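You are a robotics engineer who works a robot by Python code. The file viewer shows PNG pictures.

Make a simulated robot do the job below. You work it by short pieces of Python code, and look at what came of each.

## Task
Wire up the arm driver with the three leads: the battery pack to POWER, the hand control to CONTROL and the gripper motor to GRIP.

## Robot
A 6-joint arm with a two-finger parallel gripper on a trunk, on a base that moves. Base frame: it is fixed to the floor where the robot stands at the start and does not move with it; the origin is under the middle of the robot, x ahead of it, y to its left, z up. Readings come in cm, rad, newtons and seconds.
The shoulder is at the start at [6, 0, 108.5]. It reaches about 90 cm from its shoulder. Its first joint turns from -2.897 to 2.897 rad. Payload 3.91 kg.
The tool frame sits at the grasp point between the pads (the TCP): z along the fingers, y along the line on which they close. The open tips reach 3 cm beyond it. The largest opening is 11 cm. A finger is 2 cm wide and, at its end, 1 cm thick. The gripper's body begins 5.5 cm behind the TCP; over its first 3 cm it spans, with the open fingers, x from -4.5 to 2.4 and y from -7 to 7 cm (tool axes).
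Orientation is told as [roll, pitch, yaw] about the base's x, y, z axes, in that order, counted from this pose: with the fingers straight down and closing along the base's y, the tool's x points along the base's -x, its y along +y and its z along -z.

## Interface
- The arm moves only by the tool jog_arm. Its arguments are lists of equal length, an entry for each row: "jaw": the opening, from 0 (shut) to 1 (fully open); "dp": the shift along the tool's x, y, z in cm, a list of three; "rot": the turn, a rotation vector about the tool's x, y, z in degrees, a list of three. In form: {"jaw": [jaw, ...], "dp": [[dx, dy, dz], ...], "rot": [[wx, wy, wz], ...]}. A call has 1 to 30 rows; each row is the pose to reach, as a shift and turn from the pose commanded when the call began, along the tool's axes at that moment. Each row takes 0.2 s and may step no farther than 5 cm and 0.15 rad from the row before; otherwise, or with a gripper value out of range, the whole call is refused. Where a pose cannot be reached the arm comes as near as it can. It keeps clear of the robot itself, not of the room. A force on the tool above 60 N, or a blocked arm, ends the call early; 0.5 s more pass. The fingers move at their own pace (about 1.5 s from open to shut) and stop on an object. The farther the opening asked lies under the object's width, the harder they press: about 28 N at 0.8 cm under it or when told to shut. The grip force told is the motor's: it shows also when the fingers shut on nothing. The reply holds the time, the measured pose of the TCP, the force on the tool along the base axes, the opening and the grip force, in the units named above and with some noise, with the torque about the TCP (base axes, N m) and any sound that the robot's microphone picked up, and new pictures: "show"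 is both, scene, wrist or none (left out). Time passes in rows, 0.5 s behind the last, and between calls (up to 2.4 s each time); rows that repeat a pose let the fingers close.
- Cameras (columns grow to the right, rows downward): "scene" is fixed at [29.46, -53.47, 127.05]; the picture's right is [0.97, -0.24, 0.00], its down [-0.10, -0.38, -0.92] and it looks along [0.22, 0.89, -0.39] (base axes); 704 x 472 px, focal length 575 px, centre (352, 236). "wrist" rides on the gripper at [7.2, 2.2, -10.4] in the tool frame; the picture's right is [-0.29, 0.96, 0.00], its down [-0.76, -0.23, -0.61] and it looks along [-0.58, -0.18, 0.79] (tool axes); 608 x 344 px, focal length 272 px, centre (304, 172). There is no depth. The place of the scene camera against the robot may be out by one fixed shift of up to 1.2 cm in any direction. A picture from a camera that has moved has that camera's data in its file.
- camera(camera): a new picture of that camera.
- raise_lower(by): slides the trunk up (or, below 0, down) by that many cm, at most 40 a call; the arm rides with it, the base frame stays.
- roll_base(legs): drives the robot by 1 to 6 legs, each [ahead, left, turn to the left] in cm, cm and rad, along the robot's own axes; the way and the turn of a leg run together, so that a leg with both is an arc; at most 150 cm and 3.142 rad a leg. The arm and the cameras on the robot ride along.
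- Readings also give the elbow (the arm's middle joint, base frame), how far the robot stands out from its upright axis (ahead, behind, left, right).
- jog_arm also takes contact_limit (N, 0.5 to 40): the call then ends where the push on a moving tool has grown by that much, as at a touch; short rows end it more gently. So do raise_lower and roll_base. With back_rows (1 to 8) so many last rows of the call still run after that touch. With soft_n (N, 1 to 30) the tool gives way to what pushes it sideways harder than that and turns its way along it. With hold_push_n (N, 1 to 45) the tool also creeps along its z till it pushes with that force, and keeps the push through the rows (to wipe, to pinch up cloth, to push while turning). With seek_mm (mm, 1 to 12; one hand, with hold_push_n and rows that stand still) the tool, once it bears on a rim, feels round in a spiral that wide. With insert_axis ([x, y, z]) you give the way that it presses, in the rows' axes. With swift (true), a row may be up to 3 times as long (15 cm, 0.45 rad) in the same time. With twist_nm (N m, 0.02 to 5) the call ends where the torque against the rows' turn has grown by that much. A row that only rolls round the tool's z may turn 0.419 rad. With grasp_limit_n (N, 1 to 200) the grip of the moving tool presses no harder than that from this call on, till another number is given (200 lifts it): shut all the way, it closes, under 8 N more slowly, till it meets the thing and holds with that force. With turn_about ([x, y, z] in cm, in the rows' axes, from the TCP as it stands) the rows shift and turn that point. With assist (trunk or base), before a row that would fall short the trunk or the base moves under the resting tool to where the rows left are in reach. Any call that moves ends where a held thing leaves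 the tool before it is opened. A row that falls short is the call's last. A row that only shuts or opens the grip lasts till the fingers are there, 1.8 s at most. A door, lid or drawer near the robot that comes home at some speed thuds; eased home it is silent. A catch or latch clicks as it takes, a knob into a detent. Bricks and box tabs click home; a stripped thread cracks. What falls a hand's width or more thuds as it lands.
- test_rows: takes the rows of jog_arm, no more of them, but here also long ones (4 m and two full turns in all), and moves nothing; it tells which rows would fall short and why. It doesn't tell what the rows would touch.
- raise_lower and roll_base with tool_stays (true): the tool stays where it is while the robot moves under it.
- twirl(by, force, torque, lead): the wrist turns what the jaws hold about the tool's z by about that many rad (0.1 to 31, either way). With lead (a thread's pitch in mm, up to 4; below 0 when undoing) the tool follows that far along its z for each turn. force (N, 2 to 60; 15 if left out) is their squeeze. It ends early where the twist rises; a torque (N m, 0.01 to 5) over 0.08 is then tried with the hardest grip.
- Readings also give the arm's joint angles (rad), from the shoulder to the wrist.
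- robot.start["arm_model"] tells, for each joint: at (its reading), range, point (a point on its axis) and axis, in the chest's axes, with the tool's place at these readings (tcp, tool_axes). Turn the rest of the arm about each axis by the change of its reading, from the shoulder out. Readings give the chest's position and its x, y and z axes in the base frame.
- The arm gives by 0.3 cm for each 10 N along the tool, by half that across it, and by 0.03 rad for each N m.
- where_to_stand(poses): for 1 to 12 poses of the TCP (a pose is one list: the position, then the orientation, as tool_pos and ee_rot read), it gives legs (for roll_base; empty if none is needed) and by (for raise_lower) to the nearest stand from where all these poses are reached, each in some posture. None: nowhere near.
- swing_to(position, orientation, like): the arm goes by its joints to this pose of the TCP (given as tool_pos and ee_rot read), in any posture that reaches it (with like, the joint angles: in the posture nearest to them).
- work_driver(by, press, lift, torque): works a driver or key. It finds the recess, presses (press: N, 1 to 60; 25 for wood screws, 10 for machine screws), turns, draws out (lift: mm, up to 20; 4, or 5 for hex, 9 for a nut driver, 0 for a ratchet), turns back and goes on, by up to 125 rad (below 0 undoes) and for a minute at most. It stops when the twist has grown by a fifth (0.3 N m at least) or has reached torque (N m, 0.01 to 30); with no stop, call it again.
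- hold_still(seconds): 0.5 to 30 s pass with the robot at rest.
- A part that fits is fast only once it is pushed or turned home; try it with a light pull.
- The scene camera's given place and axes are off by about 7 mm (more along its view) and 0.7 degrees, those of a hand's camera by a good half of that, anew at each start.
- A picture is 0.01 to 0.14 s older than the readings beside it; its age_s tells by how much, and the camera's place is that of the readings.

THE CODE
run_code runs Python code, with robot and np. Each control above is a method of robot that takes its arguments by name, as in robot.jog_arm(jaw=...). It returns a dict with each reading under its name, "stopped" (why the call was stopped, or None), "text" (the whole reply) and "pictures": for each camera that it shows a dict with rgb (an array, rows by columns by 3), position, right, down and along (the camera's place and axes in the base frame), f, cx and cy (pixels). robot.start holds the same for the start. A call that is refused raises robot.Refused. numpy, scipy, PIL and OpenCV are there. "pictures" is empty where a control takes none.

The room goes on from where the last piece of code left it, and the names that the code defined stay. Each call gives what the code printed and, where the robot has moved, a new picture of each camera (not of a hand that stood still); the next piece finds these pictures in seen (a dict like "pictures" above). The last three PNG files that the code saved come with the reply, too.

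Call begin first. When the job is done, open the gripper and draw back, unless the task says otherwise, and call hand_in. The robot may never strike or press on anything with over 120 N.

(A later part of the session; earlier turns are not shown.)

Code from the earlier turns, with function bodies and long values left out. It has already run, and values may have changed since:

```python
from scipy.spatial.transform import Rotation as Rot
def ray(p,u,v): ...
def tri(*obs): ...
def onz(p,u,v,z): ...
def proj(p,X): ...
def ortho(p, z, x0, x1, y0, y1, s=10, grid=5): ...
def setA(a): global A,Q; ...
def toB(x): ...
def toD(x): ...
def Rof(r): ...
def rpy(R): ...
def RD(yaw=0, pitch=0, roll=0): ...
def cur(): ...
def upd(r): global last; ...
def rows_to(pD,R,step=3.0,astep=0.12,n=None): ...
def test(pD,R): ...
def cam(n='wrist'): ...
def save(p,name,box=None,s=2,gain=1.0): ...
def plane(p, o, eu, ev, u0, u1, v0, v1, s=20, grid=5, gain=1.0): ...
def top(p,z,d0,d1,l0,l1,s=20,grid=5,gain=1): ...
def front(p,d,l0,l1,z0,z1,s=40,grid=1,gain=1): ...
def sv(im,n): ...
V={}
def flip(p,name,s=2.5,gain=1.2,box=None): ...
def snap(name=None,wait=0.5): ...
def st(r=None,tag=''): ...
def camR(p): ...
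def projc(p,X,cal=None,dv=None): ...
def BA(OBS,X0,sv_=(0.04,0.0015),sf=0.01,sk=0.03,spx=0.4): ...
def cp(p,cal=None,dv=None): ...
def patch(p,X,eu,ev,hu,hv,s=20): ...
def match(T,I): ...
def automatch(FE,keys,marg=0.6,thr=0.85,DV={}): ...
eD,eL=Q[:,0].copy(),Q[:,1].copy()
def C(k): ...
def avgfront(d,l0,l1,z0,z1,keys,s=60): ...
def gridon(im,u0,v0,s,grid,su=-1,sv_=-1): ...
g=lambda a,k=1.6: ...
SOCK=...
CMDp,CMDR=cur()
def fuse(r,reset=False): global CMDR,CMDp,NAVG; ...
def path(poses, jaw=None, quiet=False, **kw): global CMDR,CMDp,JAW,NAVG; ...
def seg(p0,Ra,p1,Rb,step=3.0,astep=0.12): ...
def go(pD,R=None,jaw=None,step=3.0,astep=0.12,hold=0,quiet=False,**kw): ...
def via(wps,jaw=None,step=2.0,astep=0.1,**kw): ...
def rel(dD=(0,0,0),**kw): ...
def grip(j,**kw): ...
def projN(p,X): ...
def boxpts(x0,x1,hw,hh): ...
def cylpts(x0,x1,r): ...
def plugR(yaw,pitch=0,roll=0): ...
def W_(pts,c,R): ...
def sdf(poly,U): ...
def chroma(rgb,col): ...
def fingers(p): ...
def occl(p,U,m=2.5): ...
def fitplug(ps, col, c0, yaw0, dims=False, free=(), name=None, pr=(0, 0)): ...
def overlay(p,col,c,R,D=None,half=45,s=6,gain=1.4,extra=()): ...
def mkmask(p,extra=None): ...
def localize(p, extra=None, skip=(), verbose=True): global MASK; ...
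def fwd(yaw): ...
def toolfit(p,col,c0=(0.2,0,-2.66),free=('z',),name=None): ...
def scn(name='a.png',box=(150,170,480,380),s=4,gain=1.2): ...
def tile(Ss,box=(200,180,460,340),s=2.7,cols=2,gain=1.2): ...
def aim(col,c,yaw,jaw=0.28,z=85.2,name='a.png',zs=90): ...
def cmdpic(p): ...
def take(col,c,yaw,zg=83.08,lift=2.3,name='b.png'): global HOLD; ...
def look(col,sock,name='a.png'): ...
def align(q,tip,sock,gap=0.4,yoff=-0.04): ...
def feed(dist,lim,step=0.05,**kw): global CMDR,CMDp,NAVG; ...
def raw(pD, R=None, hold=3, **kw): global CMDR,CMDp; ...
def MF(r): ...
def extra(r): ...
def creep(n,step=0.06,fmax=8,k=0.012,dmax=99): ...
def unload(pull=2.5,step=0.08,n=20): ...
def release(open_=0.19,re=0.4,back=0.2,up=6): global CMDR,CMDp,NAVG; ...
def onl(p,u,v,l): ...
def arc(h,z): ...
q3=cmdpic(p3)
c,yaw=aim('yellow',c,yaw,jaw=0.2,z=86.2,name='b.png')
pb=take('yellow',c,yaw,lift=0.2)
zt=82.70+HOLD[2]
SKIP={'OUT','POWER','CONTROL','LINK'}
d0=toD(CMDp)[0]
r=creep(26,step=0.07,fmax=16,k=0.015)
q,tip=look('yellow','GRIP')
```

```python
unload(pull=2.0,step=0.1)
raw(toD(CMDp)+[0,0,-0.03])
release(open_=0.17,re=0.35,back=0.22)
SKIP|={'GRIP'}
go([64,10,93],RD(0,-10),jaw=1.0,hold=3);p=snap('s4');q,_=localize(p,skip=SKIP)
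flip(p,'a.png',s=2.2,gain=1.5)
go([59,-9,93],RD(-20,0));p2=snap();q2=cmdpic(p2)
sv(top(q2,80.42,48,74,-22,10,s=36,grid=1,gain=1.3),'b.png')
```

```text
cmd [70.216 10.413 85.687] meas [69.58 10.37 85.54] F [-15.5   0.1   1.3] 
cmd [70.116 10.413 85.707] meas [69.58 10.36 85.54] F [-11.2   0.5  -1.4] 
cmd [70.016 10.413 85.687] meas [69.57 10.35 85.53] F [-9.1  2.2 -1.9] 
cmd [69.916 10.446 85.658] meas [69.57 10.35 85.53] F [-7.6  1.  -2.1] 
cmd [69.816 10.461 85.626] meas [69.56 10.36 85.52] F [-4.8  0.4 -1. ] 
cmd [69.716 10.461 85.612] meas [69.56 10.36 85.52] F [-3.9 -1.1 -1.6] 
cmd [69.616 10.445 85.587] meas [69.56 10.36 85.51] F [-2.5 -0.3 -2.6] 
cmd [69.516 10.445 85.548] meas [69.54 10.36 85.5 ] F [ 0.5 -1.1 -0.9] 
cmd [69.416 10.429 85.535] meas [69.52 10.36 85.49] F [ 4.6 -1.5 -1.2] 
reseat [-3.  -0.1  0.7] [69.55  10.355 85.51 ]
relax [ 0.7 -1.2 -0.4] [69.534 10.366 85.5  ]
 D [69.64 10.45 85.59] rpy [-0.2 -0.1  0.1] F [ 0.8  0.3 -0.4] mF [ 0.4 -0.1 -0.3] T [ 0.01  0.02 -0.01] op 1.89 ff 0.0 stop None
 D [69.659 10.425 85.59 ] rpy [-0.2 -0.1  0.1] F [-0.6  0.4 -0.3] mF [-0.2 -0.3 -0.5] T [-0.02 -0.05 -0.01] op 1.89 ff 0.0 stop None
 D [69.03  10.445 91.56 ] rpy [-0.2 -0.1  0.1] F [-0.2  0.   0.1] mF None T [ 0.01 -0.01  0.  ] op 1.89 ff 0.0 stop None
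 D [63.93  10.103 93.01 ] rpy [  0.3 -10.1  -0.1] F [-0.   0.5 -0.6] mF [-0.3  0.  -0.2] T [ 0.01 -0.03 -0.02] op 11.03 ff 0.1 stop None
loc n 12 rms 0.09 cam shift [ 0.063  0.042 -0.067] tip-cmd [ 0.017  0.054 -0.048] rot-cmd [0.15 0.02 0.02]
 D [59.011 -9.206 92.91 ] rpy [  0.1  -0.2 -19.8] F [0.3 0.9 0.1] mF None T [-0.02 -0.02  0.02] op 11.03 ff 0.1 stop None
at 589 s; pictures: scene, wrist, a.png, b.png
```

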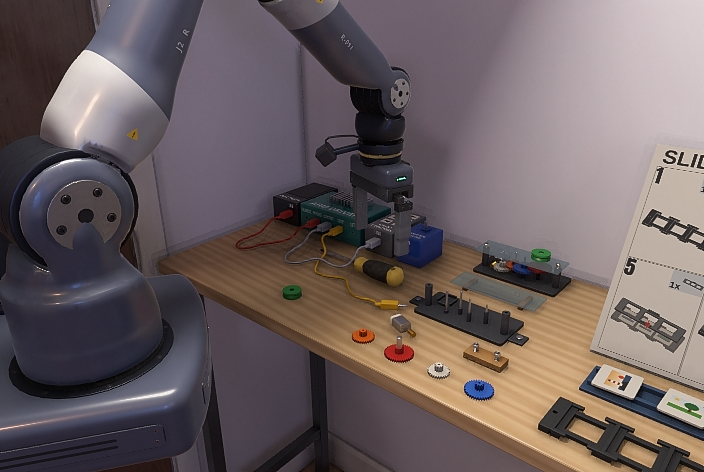

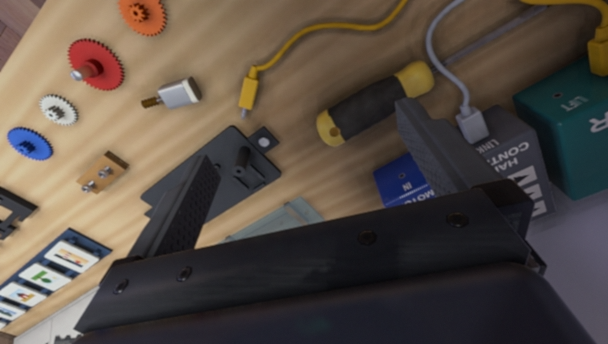

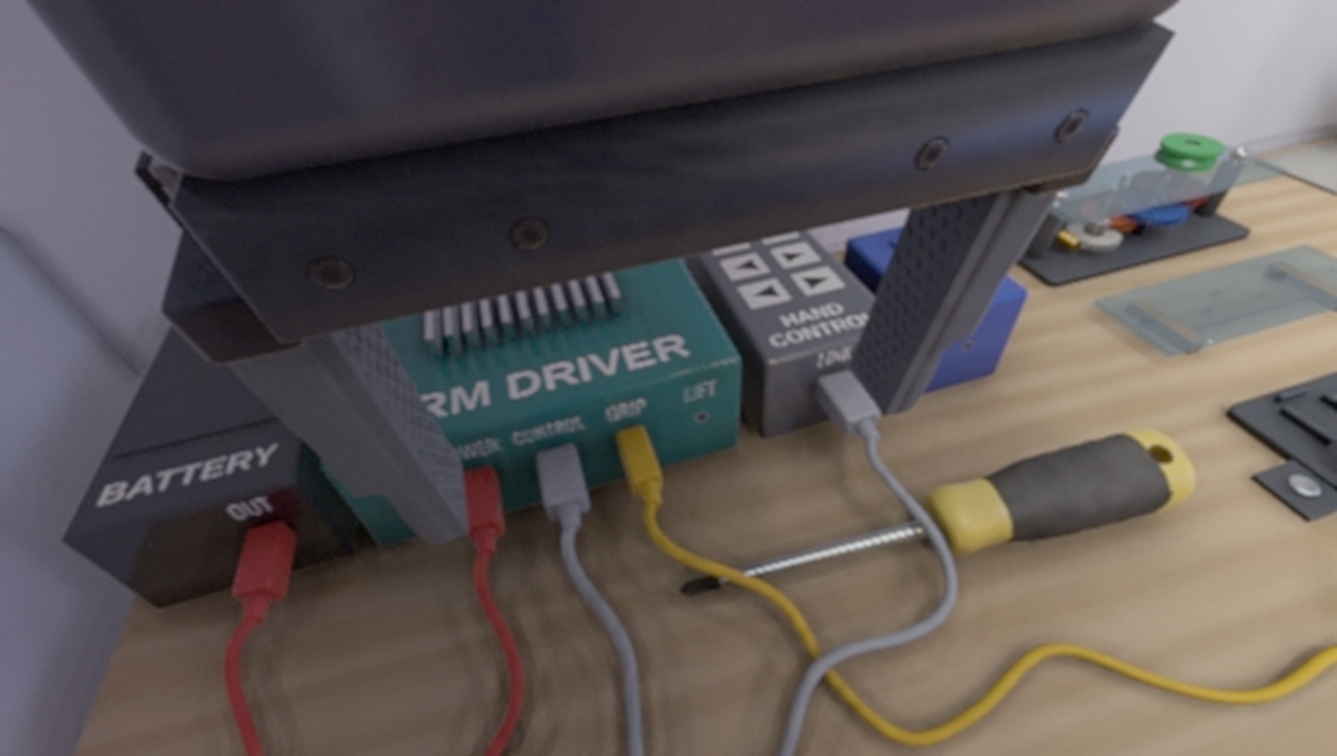

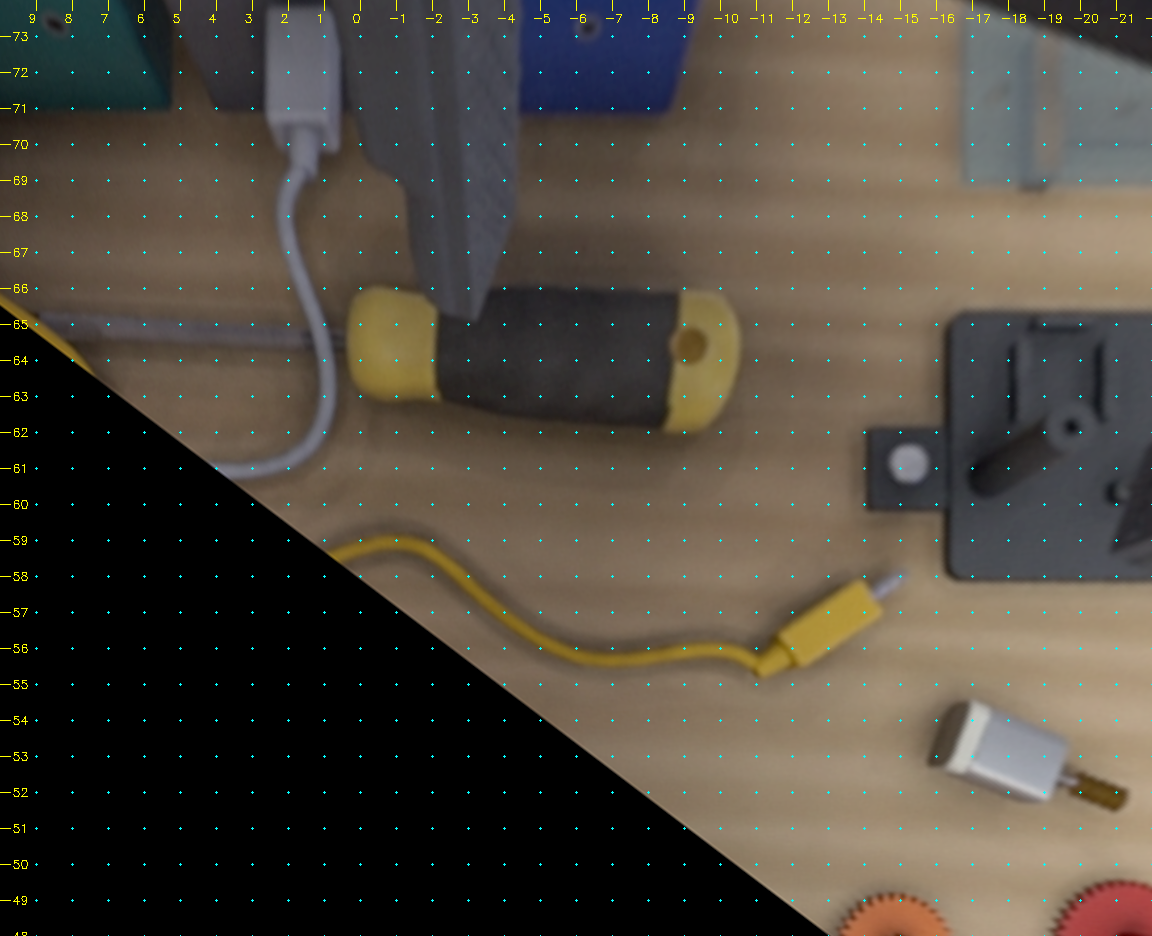

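```python
qs2,_=localize(V['s2'],skip={'OUT','POWER','CONTROL','LINK'},verbose=False)
sv(np.hstack([front(x,71.32,-7.5,-4.5,81,85.5,s=100,grid=.5,gain=1.5) for x in [C('c'),C('d'),qs2,q2]]),'b.png')
c,yaw=fitplug([q2],'yellow',(56.7,-13),-55)
BACK=0.2
c,yaw=aim('yellow',c,yaw,jaw=0.2,z=86)
```

```text
yellow c [ 56.599 -12.858  80.41 ] yaw -57.0 pr  dims  res 0.26
yellow c [ 56.697 -12.945  80.41 ] yaw -55.1 pr  dims  res 0.41
 D [ 56.559 -12.58   86.09 ] rpy [ -0.2  -0.1 -57.2] F [-0.5  0.2  0.1] mF [0.2 0.1 0.6] T [-0.01 -0.01  0.03] op 2.24 ff 0.0 stop None
at 592 s; pictures: scene, wrist, b.png, a.png
```

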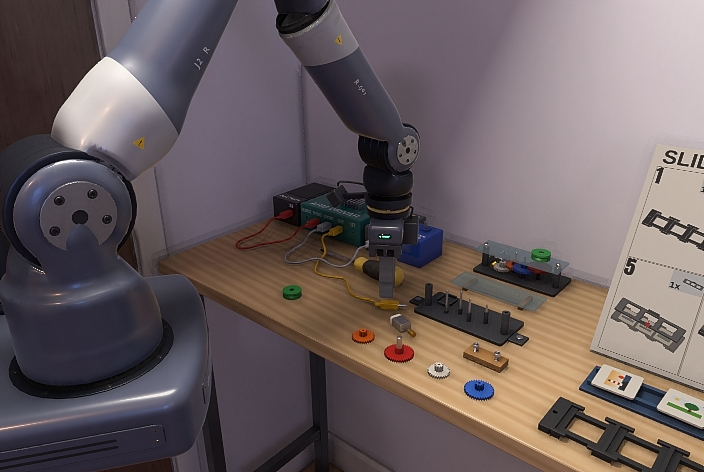

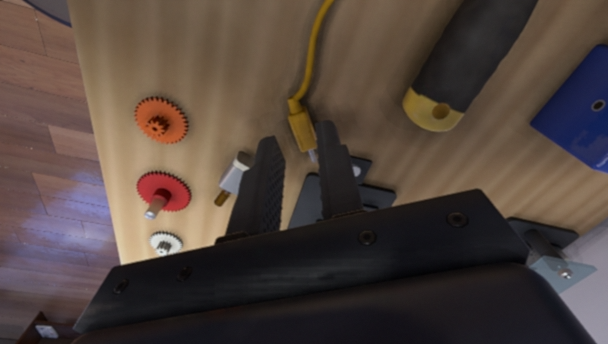

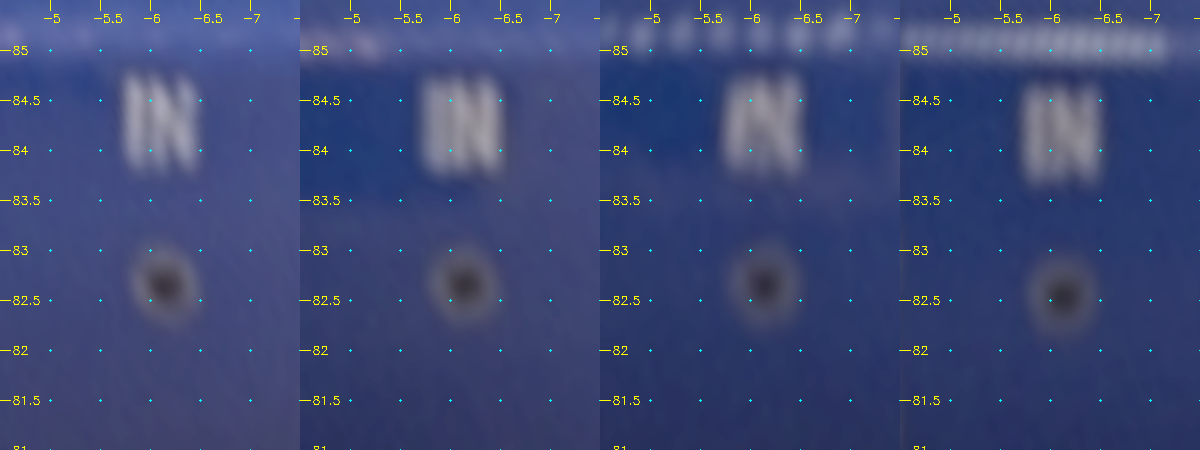

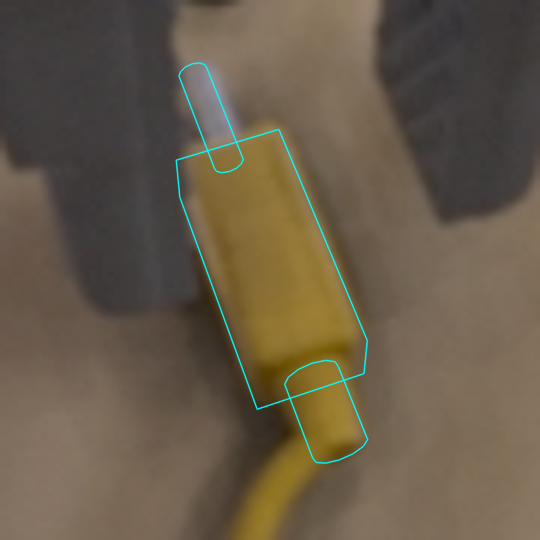

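```python
SOCK['IN']=(-6.14,82.66)
pb=take('yellow',c,-56)
assert pb is not None
zt=82.70+HOLD[2]
via([([57,-11,89],RD(-50)),([62,-8.5,92],RD(-25)),([67.6,-6.1,90],RD(0))],step=0.5,astep=0.08)
q,tip=look('yellow','IN');S=scn('c.png')
```

```text
D [ 56.611 -12.822  83.08 ] rpy [  0.3   0.2 -56.1] F [ 0.2 -0.9  0. ] mF [ 0.1  0.1 -0. ] T [0.01 0.02 0.  ] op 2.24 ff 0.1 stop None
 D [ 56.647 -12.787  83.12 ] rpy [  0.2   0.2 -56.1] F [ 0.6 -0.3  0. ] mF [ 0.1  0.  -0. ] T [-0.02  0.03  0.01] op 1.09 ff 28.5 stop None
HOLD [-0.2    0.     2.677]
 D [ 56.546 -12.705  85.3  ] rpy [  0.2   0.3 -56.1] F [-0.1 -0.3 -0.6] mF None T [-0.03  0.01 -0.02] op 1.09 ff 28.0 stop None
 D [ 56.632 -12.861  85.23 ] rpy [  0.2   0.2 -56.1] F [-0.3  0.7  1. ] mF [-0.   0.5 -0. ] T [0.   0.02 0.  ] op 1.09 ff 27.7 stop None
 D [67.63  -6.125 90.03 ] rpy [0.3 0.  0.3] F [ 0.3  0.1 -0.3] mF None T [-0.01 -0.01 -0.01] op 1.09 ff 28.3 stop None
loc n 8 rms 0.09 cam shift [ 0.066 -0.044  0.002] tip-cmd [0.027 0.017 0.005] rot-cmd [ 0.07 -0.03  0.13]
tip [70.559 -6.075 87.337] socket 71.32 -6.14 82.66 plug rpy [ 0.16 -0.03  0.2 ] cmd [67.608 -6.106 90.007]
at 608 s; pictures: scene, wrist, b.png, a.png, c.png
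```

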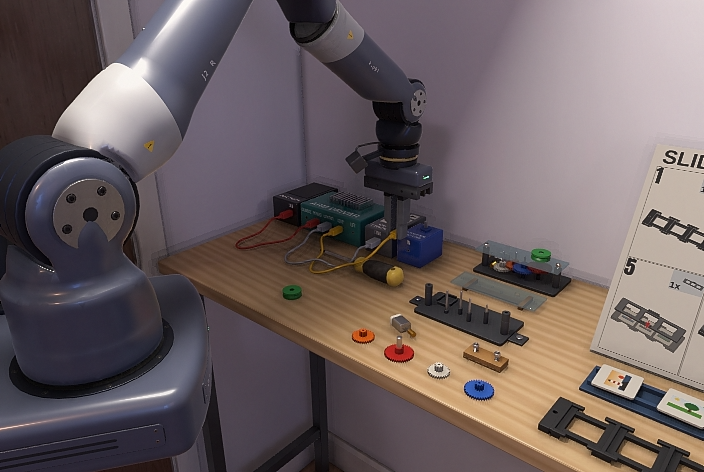

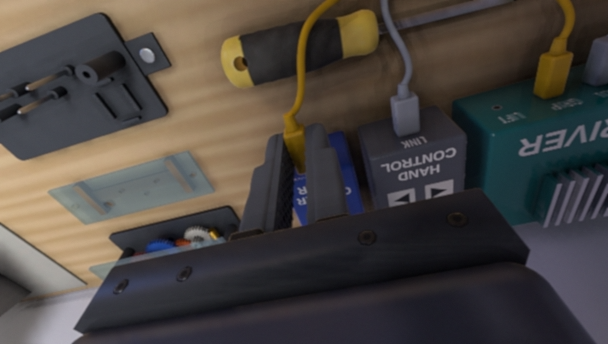

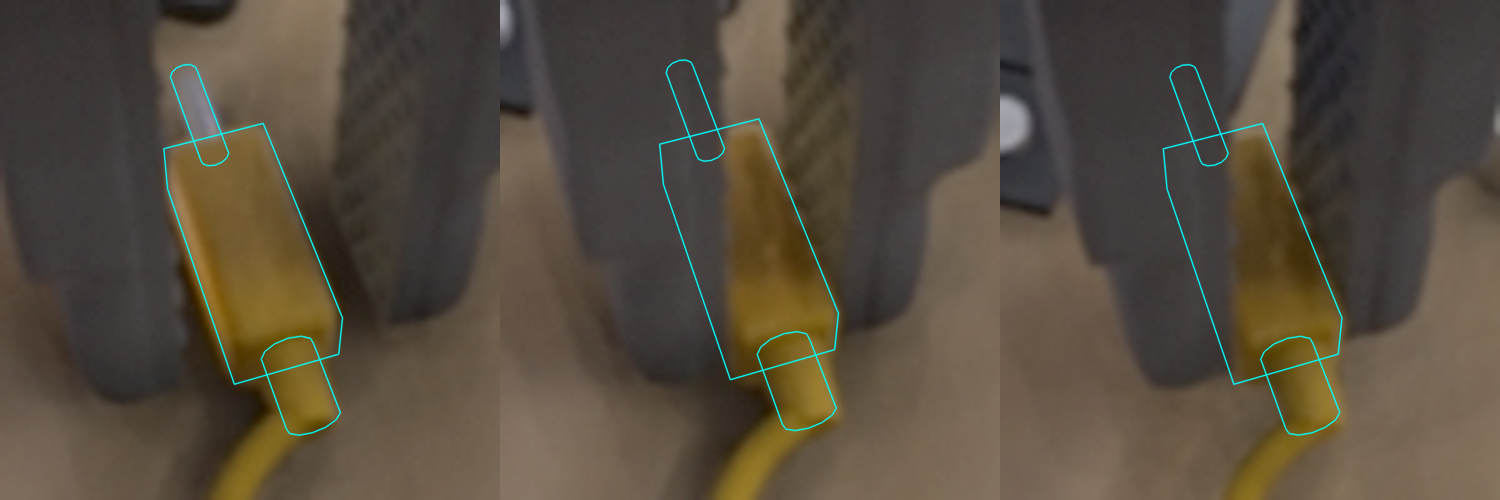

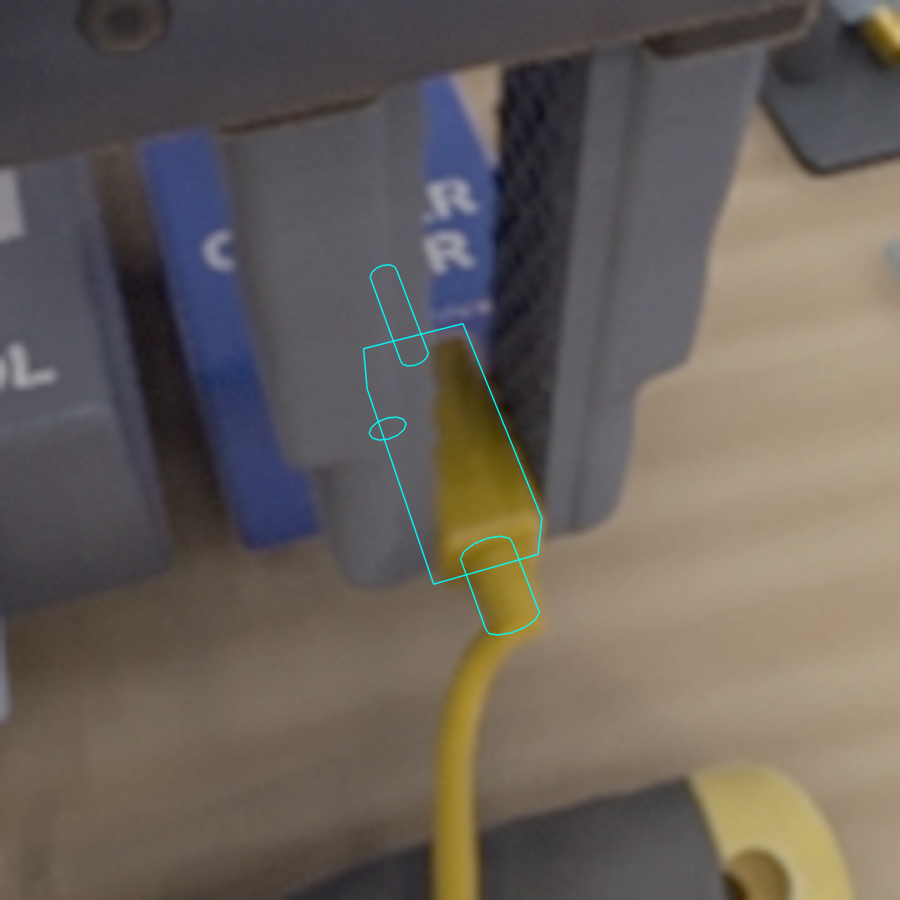

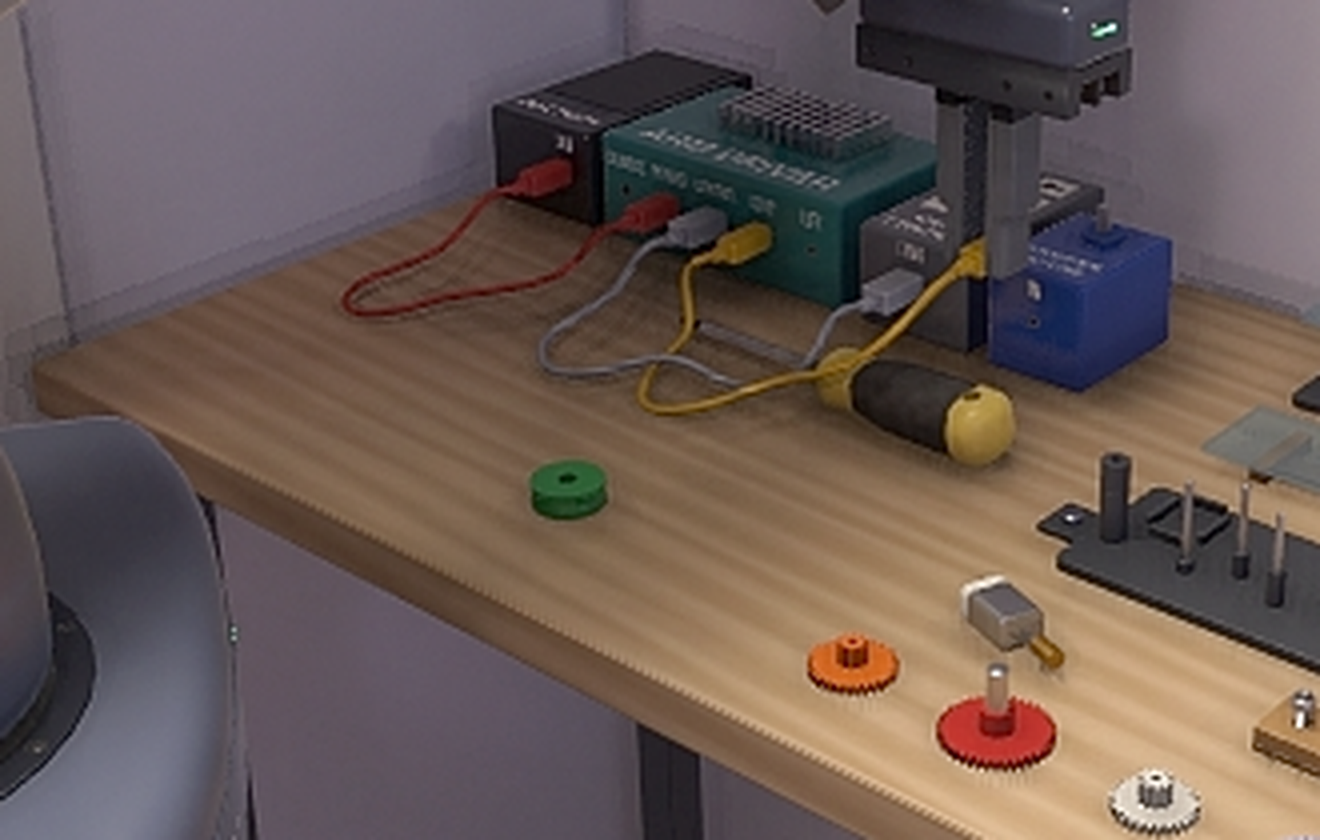

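```python
r=go([68.05,-6.08,zt+0.03],RD(0),step=0.2,contact_limit=3,hold=1)
assert not r['stopped']
q,tip=look('yellow','IN')
SOCK['IN']=(-6.14,82.72)
align(q,tip,'IN',gap=0.2,yoff=-0.06)
d0=toD(CMDp)[0];print('face at',d0+0.2,'home at',d0+0.2+1.35)
r=creep(14,step=0.06,fmax=5,k=0.015)
```

```text
D [68.051 -6.026 85.32 ] rpy [ 0.3 -0.1  0.3] F [-1.7 -0.5 -0.5] mF None T [0.01 0.03 0.01] op 1.09 ff 27.9 stop None
loc n 3 rms 0.04 cam shift [ 0.09  -0.098  0.019] tip-cmd [ 0.039  0.043 -0.03 ] rot-cmd [ 0.13 -0.09  0.15]
tip [71.016 -6.012 82.688] socket 71.32 -6.14 82.66 plug rpy [ 0.2  -0.12  0.21] cmd [68.05  -6.069 85.389]
 D [68.127 -6.127 85.43 ] rpy [-0.1  0.2 -0.2] F [0.3 0.3 0.5] mF [ 0.4  0.6 -0.2] T [ 0.02 -0.01  0.  ] op 1.09 ff 28.4 stop None
face at 68.3543058492293 home at 69.7043058492293
cmd [68.214 -6.119 85.428] meas [68.12 -6.12 85.42] F [-0.2  0.2 -0.3] T [ 0.01 -0.02  0.03] 1.09 
cmd [68.274 -6.119 85.428] meas [68.15 -6.17 85.43] F [-0.  -0.  -0.5] T [-0.03  0.01  0.  ] 1.09 
cmd [68.334 -6.119 85.42 ] meas [68.38 -6.09 85.48] F [ 0.2 -0.   0.2] T [-0.02  0.01 -0.03] 1.09 
cmd [68.394 -6.119 85.42 ] meas [68.41 -6.14 85.49] F [ 0.2 -0.3 -0.1] T [-0.03  0.02  0.01] 1.09 
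cmd [68.454 -6.119 85.42 ] meas [68.41 -6.09 85.41] F [-0.7 -0.4  0.4] T [-0.01  0.03  0.02] 1.09 
cmd [68.514 -6.119 85.42 ] meas [68.41 -6.09 85.41] F [-0.9 -0.3  0.2] T [-0.01  0.02  0.03] 1.09 
cmd [68.574 -6.119 85.42 ] meas [68.57 -6.01 85.45] F [-1.6  0.2  2.3] T [-0.01 -0.04  0.04] 1.09 
cmd [68.634 -6.119 85.454] meas [68.57 -6.01 85.45] F [-0.9  0.2  2.4] T [ 0.05 -0.06  0.03] 1.09 
cmd [68.694 -6.119 85.49 ] meas [68.63 -5.98 85.56] F [-1.9  1.6  0.6] T [0.01 0.   0.03] 1.09 
cmd [68.754 -6.095 85.499] meas [68.63 -5.98 85.56] F [-2.   1.7  0.6] T [0.02 0.03 0.02] 1.09 
cmd [68.814 -6.069 85.508] meas [68.66 -5.96 85.56] F [-2.9  0.2  0.3] T [ 0.01  0.03 -0.01] 1.09 
cmd [68.874 -6.069 85.508] meas [68.84 -6.04 85.5 ] F [-3.1  0.7 -0.2] T [0.   0.07 0.03] 1.09 
cmd [68.934 -6.059 85.508] meas [68.84 -6.04 85.5 ] F [-3.3  0.9 -0.1] T [0.   0.09 0.04] 1.09 
cmd [68.994 -6.045 85.508] meas [68.88 -6.05 85.5 ] F [-4.   1.2  0.4] T [0.01 0.07 0.01] 1.09
at 627 s; pictures: scene, wrist, a.png
```

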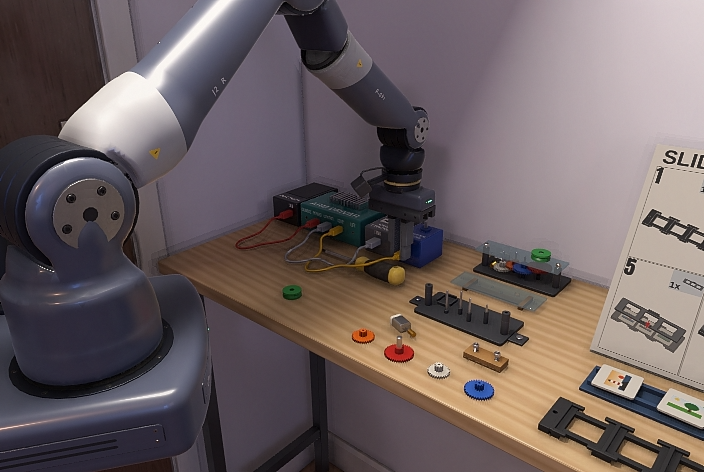

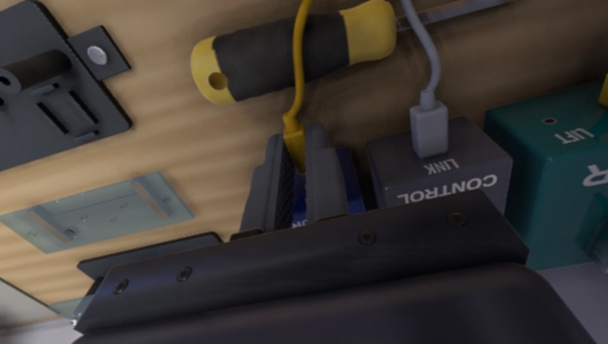

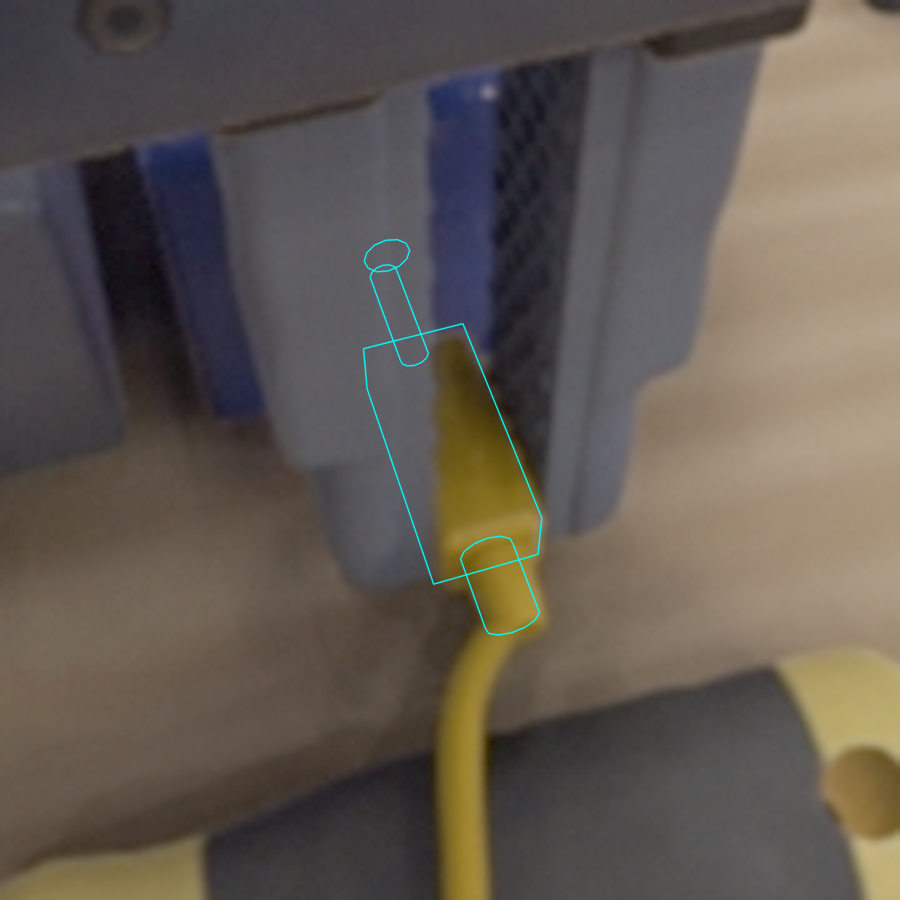

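```python
r=creep(26,step=0.07,fmax=16,k=0.015)
q,tip=look('yellow','IN')
unload(pull=2.0,step=0.1)
```

```text
cmd [69.064 -6.045 85.508] meas [68.89 -6.07 85.57] F [-2.4  0.3  0.1] T [ 0.    0.09 -0.03] 1.09 
cmd [69.134 -6.045 85.508] meas [68.93 -6.06 85.56] F [-2.5 -0.7  0.2] T [-0.04  0.05 -0.01] 1.09 
cmd [69.204 -6.056 85.508] meas [69.08 -6.16 85.55] F [-3.5  0.6  0.6] T [0.02 0.08 0.03] 1.09 
cmd [69.274 -6.047 85.517] meas [69.1  -6.16 85.55] F [-3.5  1.2  0.8] T [0.04 0.09 0.04] 1.09 
cmd [69.344 -6.03  85.529] meas [69.14 -6.15 85.55] F [-5.3 -0.   1. ] T [-0.01  0.11 -0.04] 1.09 
cmd [69.414 -6.03  85.545] meas [69.2  -6.01 85.57] F [-6.3 -0.3  1.4] T [-0.02  0.1  -0.04] 1.09 
cmd [69.484 -6.03  85.566] meas [69.2  -6.01 85.57] F [-6.1 -0.5  1.5] T [ 0.01  0.12 -0.06] 1.09 
cmd [69.554 -6.03  85.588] meas [69.25 -6.   85.58] F [-7.2 -1.8  1.8] T [-0.05  0.12 -0.07] 1.09 
cmd [69.624 -6.056 85.615] meas [69.28 -6.06 85.61] F [-8.6 -0.6 -0.2] T [-0.01  0.2  -0.01] 1.09 
cmd [69.694 -6.066 85.615] meas [69.29 -6.05 85.61] F [-8.8 -0.1 -0. ] T [0.   0.18 0.02] 1.09 
cmd [69.764 -6.066 85.615] meas [69.33 -6.07 85.61] F [-9.7  1.2 -0. ] T [0.04 0.27 0.02] 1.09 
cmd [69.834 -6.048 85.615] meas [69.25 -6.15 85.58] F [-10.5   0.6   0.3] T [-0.01  0.27  0.02] 1.09 
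cmd [69.904 -6.039 85.615] meas [69.59 -5.96 85.58] F [-8.3  0.1 -1. ] T [-0.01  0.21  0.02] 1.09 
cmd [69.974 -6.039 85.6  ] meas [69.71 -5.96 85.54] F [-8.  -0.3  1.1] T [0.02 0.17 0.01] 1.09 ['heard: snap']
cmd [70.044 -6.039 85.617] meas [69.75 -5.96 85.55] F [-8.2  0.2 -0.8] T [-0.02  0.2  -0.01] 1.09 
cmd [70.114 -6.039 85.605] meas [69.83 -6.13 85.61] F [-9.5 -1.5  2. ] T [-0.04  0.2  -0.01] 1.09 
cmd [70.184 -6.062 85.635] meas [69.84 -6.14 85.62] F [-8.6 -0.5 -0.3] T [-0.02  0.21 -0.01] 1.09 
cmd [70.254 -6.062 85.635] meas [69.84 -6.14 85.62] F [-10.5  -1.7  -0.4] T [-0.03  0.2  -0.04] 1.09 
cmd [70.324 -6.088 85.635] meas [69.84 -6.14 85.62] F [-12.   -0.2   0.3] T [-0.01  0.26  0.02] 1.09 
cmd [70.394 -6.088 85.635] meas [69.85 -6.15 85.63] F [-15.3   0.2   0.5] T [0.03 0.31 0.  ] 1.09 
cmd [70.464 -6.088 85.642] meas [69.85 -6.15 85.63] F [-15.6   0.2   0.5] T [0.03 0.29 0.05] 1.09 
cmd [70.534 -6.088 85.642] meas [69.86 -6.15 85.63] F [-18.6   0.5   1.1] T [0.01 0.36 0.06] 1.09 
loc n 3 rms 0.06 cam shift [0.046 0.019 0.033] tip-cmd [-0.755  0.038 -0.104] rot-cmd [-0.19  1.24 -0.06]
tip [72.694 -6.067 82.793] socket 71.32 -6.14 82.72 plug rpy [-0.32  1.35 -0.22] cmd [70.534 -6.088 85.642]
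cmd [70.434 -6.088 85.642] meas [69.86 -6.15 85.63] F [-15.6   0.5   0.4] 
cmd [70.334 -6.088 85.642] meas [69.85 -6.16 85.63] F [-13.4   1.3   0.1] 
cmd [70.234 -6.068 85.642] meas [69.84 -6.15 85.62] F [-12.2   0.7  -0.2] 
cmd [70.134 -6.057 85.642] meas [69.84 -6.15 85.62] F [-8.7 -0.4 -0.6] 
cmd [70.034 -6.057 85.633] meas [69.84 -6.15 85.61] F [-5.8 -0.3 -0.9] 
cmd [69.934 -6.057 85.619] meas [69.83 -6.14 85.61] F [-5.9 -0.5 -1.2] 
cmd [69.834 -6.057 85.601] meas [69.83 -6.14 85.6 ] F [-3.4 -0.7 -1.6] 
cmd [69.734 -6.067 85.577] meas [69.81 -6.14 85.59] F [ 0.3 -0.7 -2.6] 
cmd [69.634 -6.078 85.538] meas [69.8  -6.15 85.58] F [ 3.1  0.  -1.6]
at 656 s; pictures: scene, wrist, a.png
```

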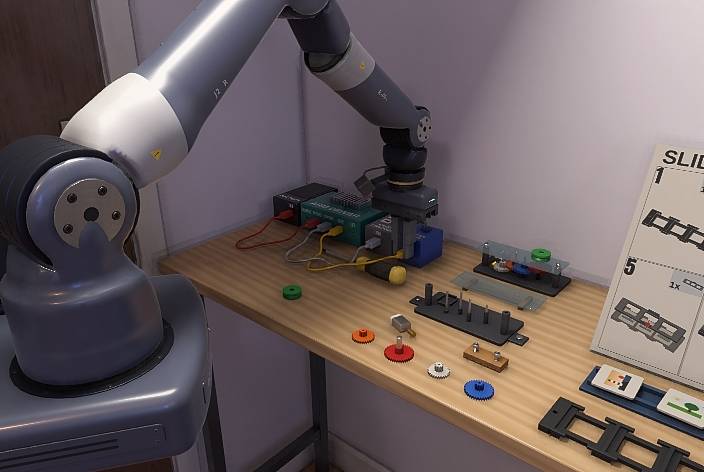

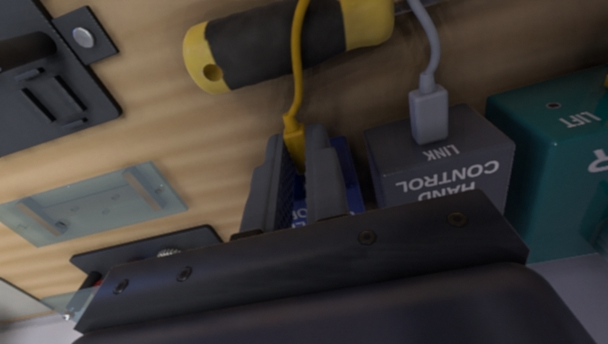

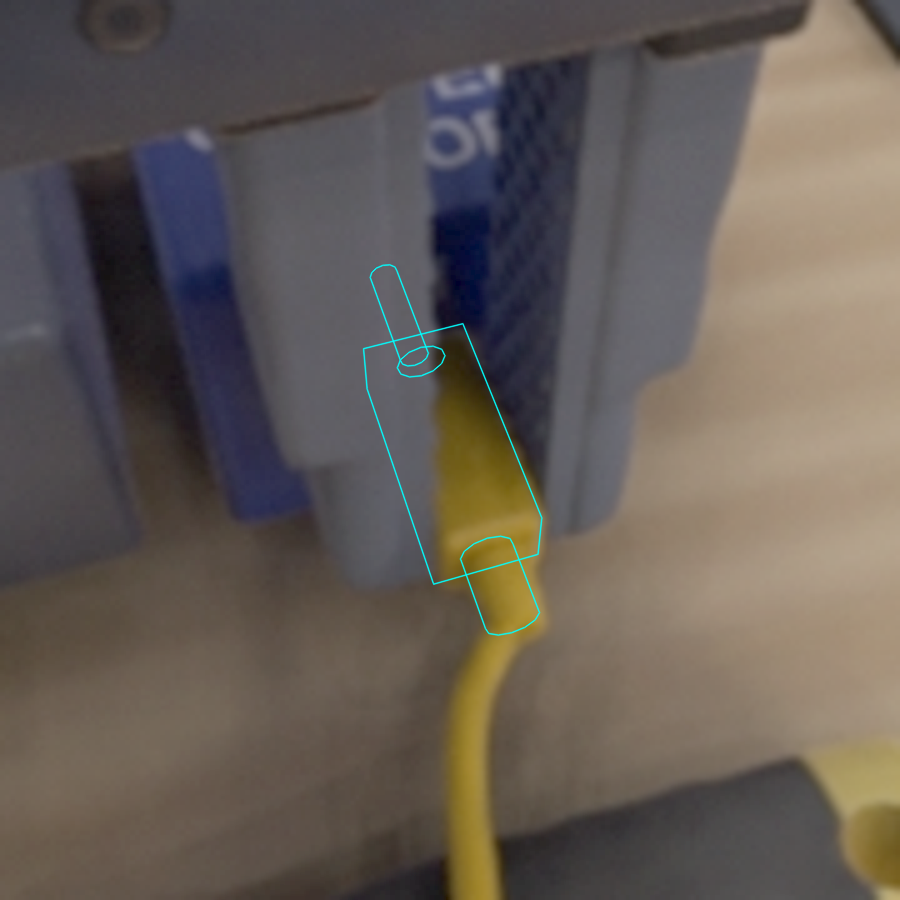

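```python
raw(toD(CMDp)+[0,0,-0.03])
release(open_=0.18,re=0.35,back=0.22)
SKIP|={'IN'}
go([62,-7,93],RD(0,0),jaw=1.0,hold=2);p2=snap('s5');q5,_=localize(p2,skip=SKIP)
go([66,-8,92],RD(-85,0));p3=snap('s6');q6=cmdpic(p3)
sv(np.vstack([np.hstack([top(x,81.6,60,73,-13,2,s=44,grid=1,gain=1.3) for x in pr]) for pr in [(qs2,q3),(q5,q6)]]),'a.png')
```

```text
reseat [-4.2  0.7  0.3] [69.821 -6.15  85.6  ]
relax [-1.6  1.  -0.3] [69.807 -6.153 85.59 ]
 D [69.754 -6.213 85.61 ] rpy [-0.1  0.3 -0.2] F [0.4 0.4 0. ] mF [-0.6  1.  -0.4] T [-0.02  0.   -0.02] op 1.98 ff 0.1 stop None
 D [69.729 -6.196 85.59 ] rpy [-0.1  0.3 -0.2] F [-0.1 -0.  -0.5] mF [ 0.1 -0.4  0.1] T [ 0.01 -0.02  0.  ] op 1.98 ff 0.0 stop None
 D [69.246 -5.998 91.48 ] rpy [-0.1  0.2 -0.2] F [-0.  -0.2 -0.5] mF None T [0.01 0.03 0.03] op 1.98 ff 0.1 stop None
 D [61.856 -6.902 93.07 ] rpy [-0.3 -0.2  0.2] F [-0.1  1.2  0.6] mF [0.  0.1 0.1] T [0.01 0.02 0.  ] op 11.0 ff 0.0 stop None
loc n 5 rms 0.07 cam shift [ 0.08  -0.064 -0.007] tip-cmd [0.058 0.055 0.004] rot-cmd [-0.32 -0.1   0.28]
 D [66.076 -8.017 92.11 ] rpy [ -0.2  -0.1 -85.2] F [-0.1  0.3  0.4] mF None T [-0.01  0.04 -0.02] op 11.0 ff 0.1 stop None
at 668 s; pictures: scene, wrist, a.png
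```

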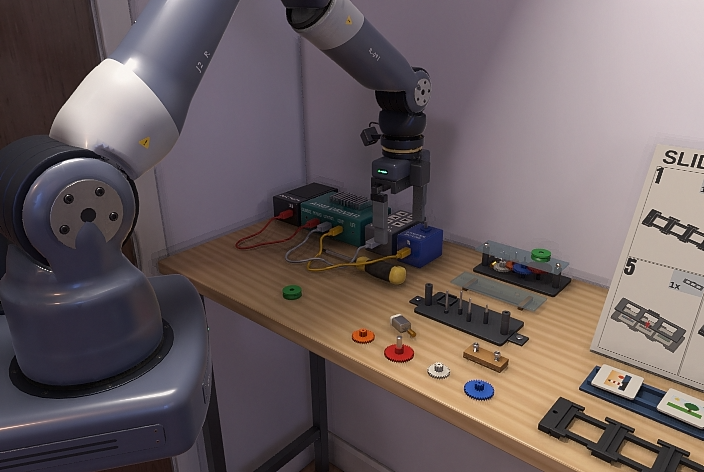

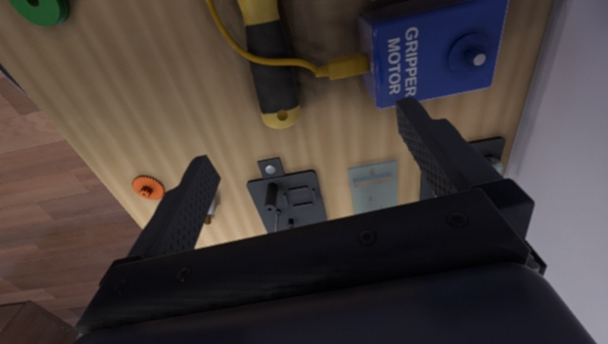

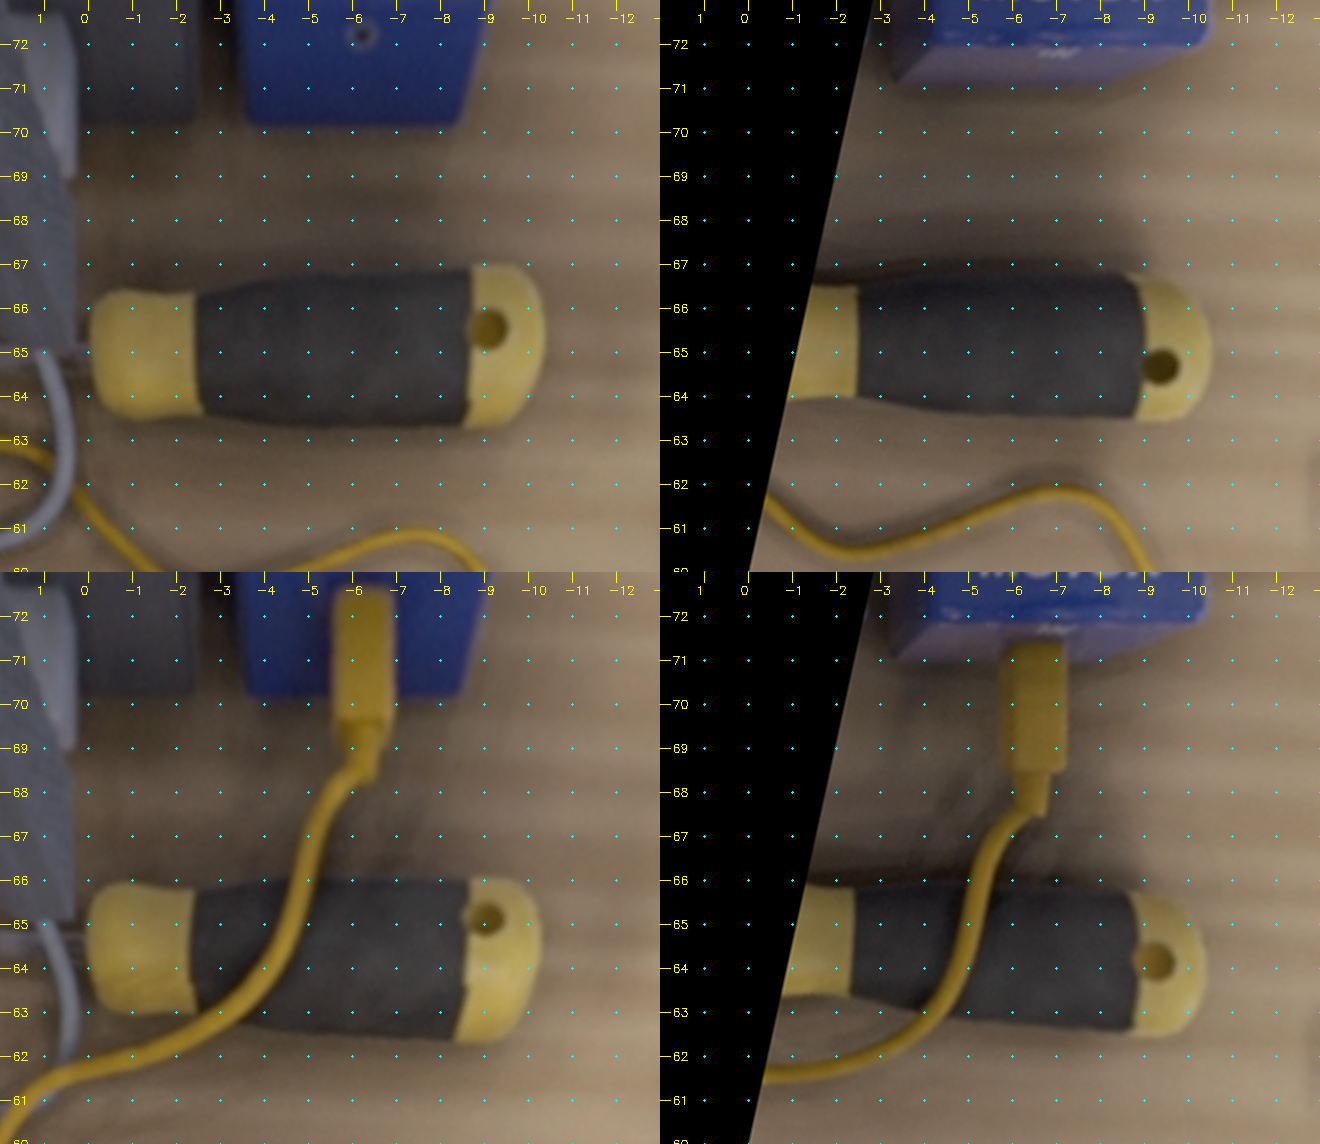

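```python
p4=cmdpic(snap(wait=5))
def RT(tilt,yaw): # tool leaning: top toward +d by tilt degrees
    return Rot.from_rotvec(eL*np.radians(tilt)).as_matrix()@RD(yaw)
AX=np.array([64.2,-8.1,81.62]);YS=-93
def tcp_for(R,back): return AX-toD(R@[0,0,1])*back
R1=RT(10,YS)
go(tcp_for(R1,9),R1,jaw=0.40);go(tcp_for(R1,5.6),step=1)
p=cmdpic(snap())
sv(np.hstack([top(q6,81.6,60,73,-13,2,s=32,grid=1,gain=1.3),top(p4,81.6,60,73,-13,2,s=32,grid=1,gain=1.3),top(p,81.6,60,73,-13,2,s=32,grid=1,gain=1.3)]),'a.png')
```

```text
D [65.597 -8.113 90.49 ] rpy [-10.   -0.8 -93.2] F [-0.1  0.7 -0.4] mF None T [-0.03  0.02 -0.02] op 5.85 ff 0.0 stop None
 D [65.153 -8.16  87.13 ] rpy [-10.   -0.6 -93. ] F [ 0.3  1.4 -0.1] mF None T [ 0.01 -0.01  0.  ] op 4.45 ff 0.1 stop None
at 675 s; pictures: scene, wrist, a.png
```

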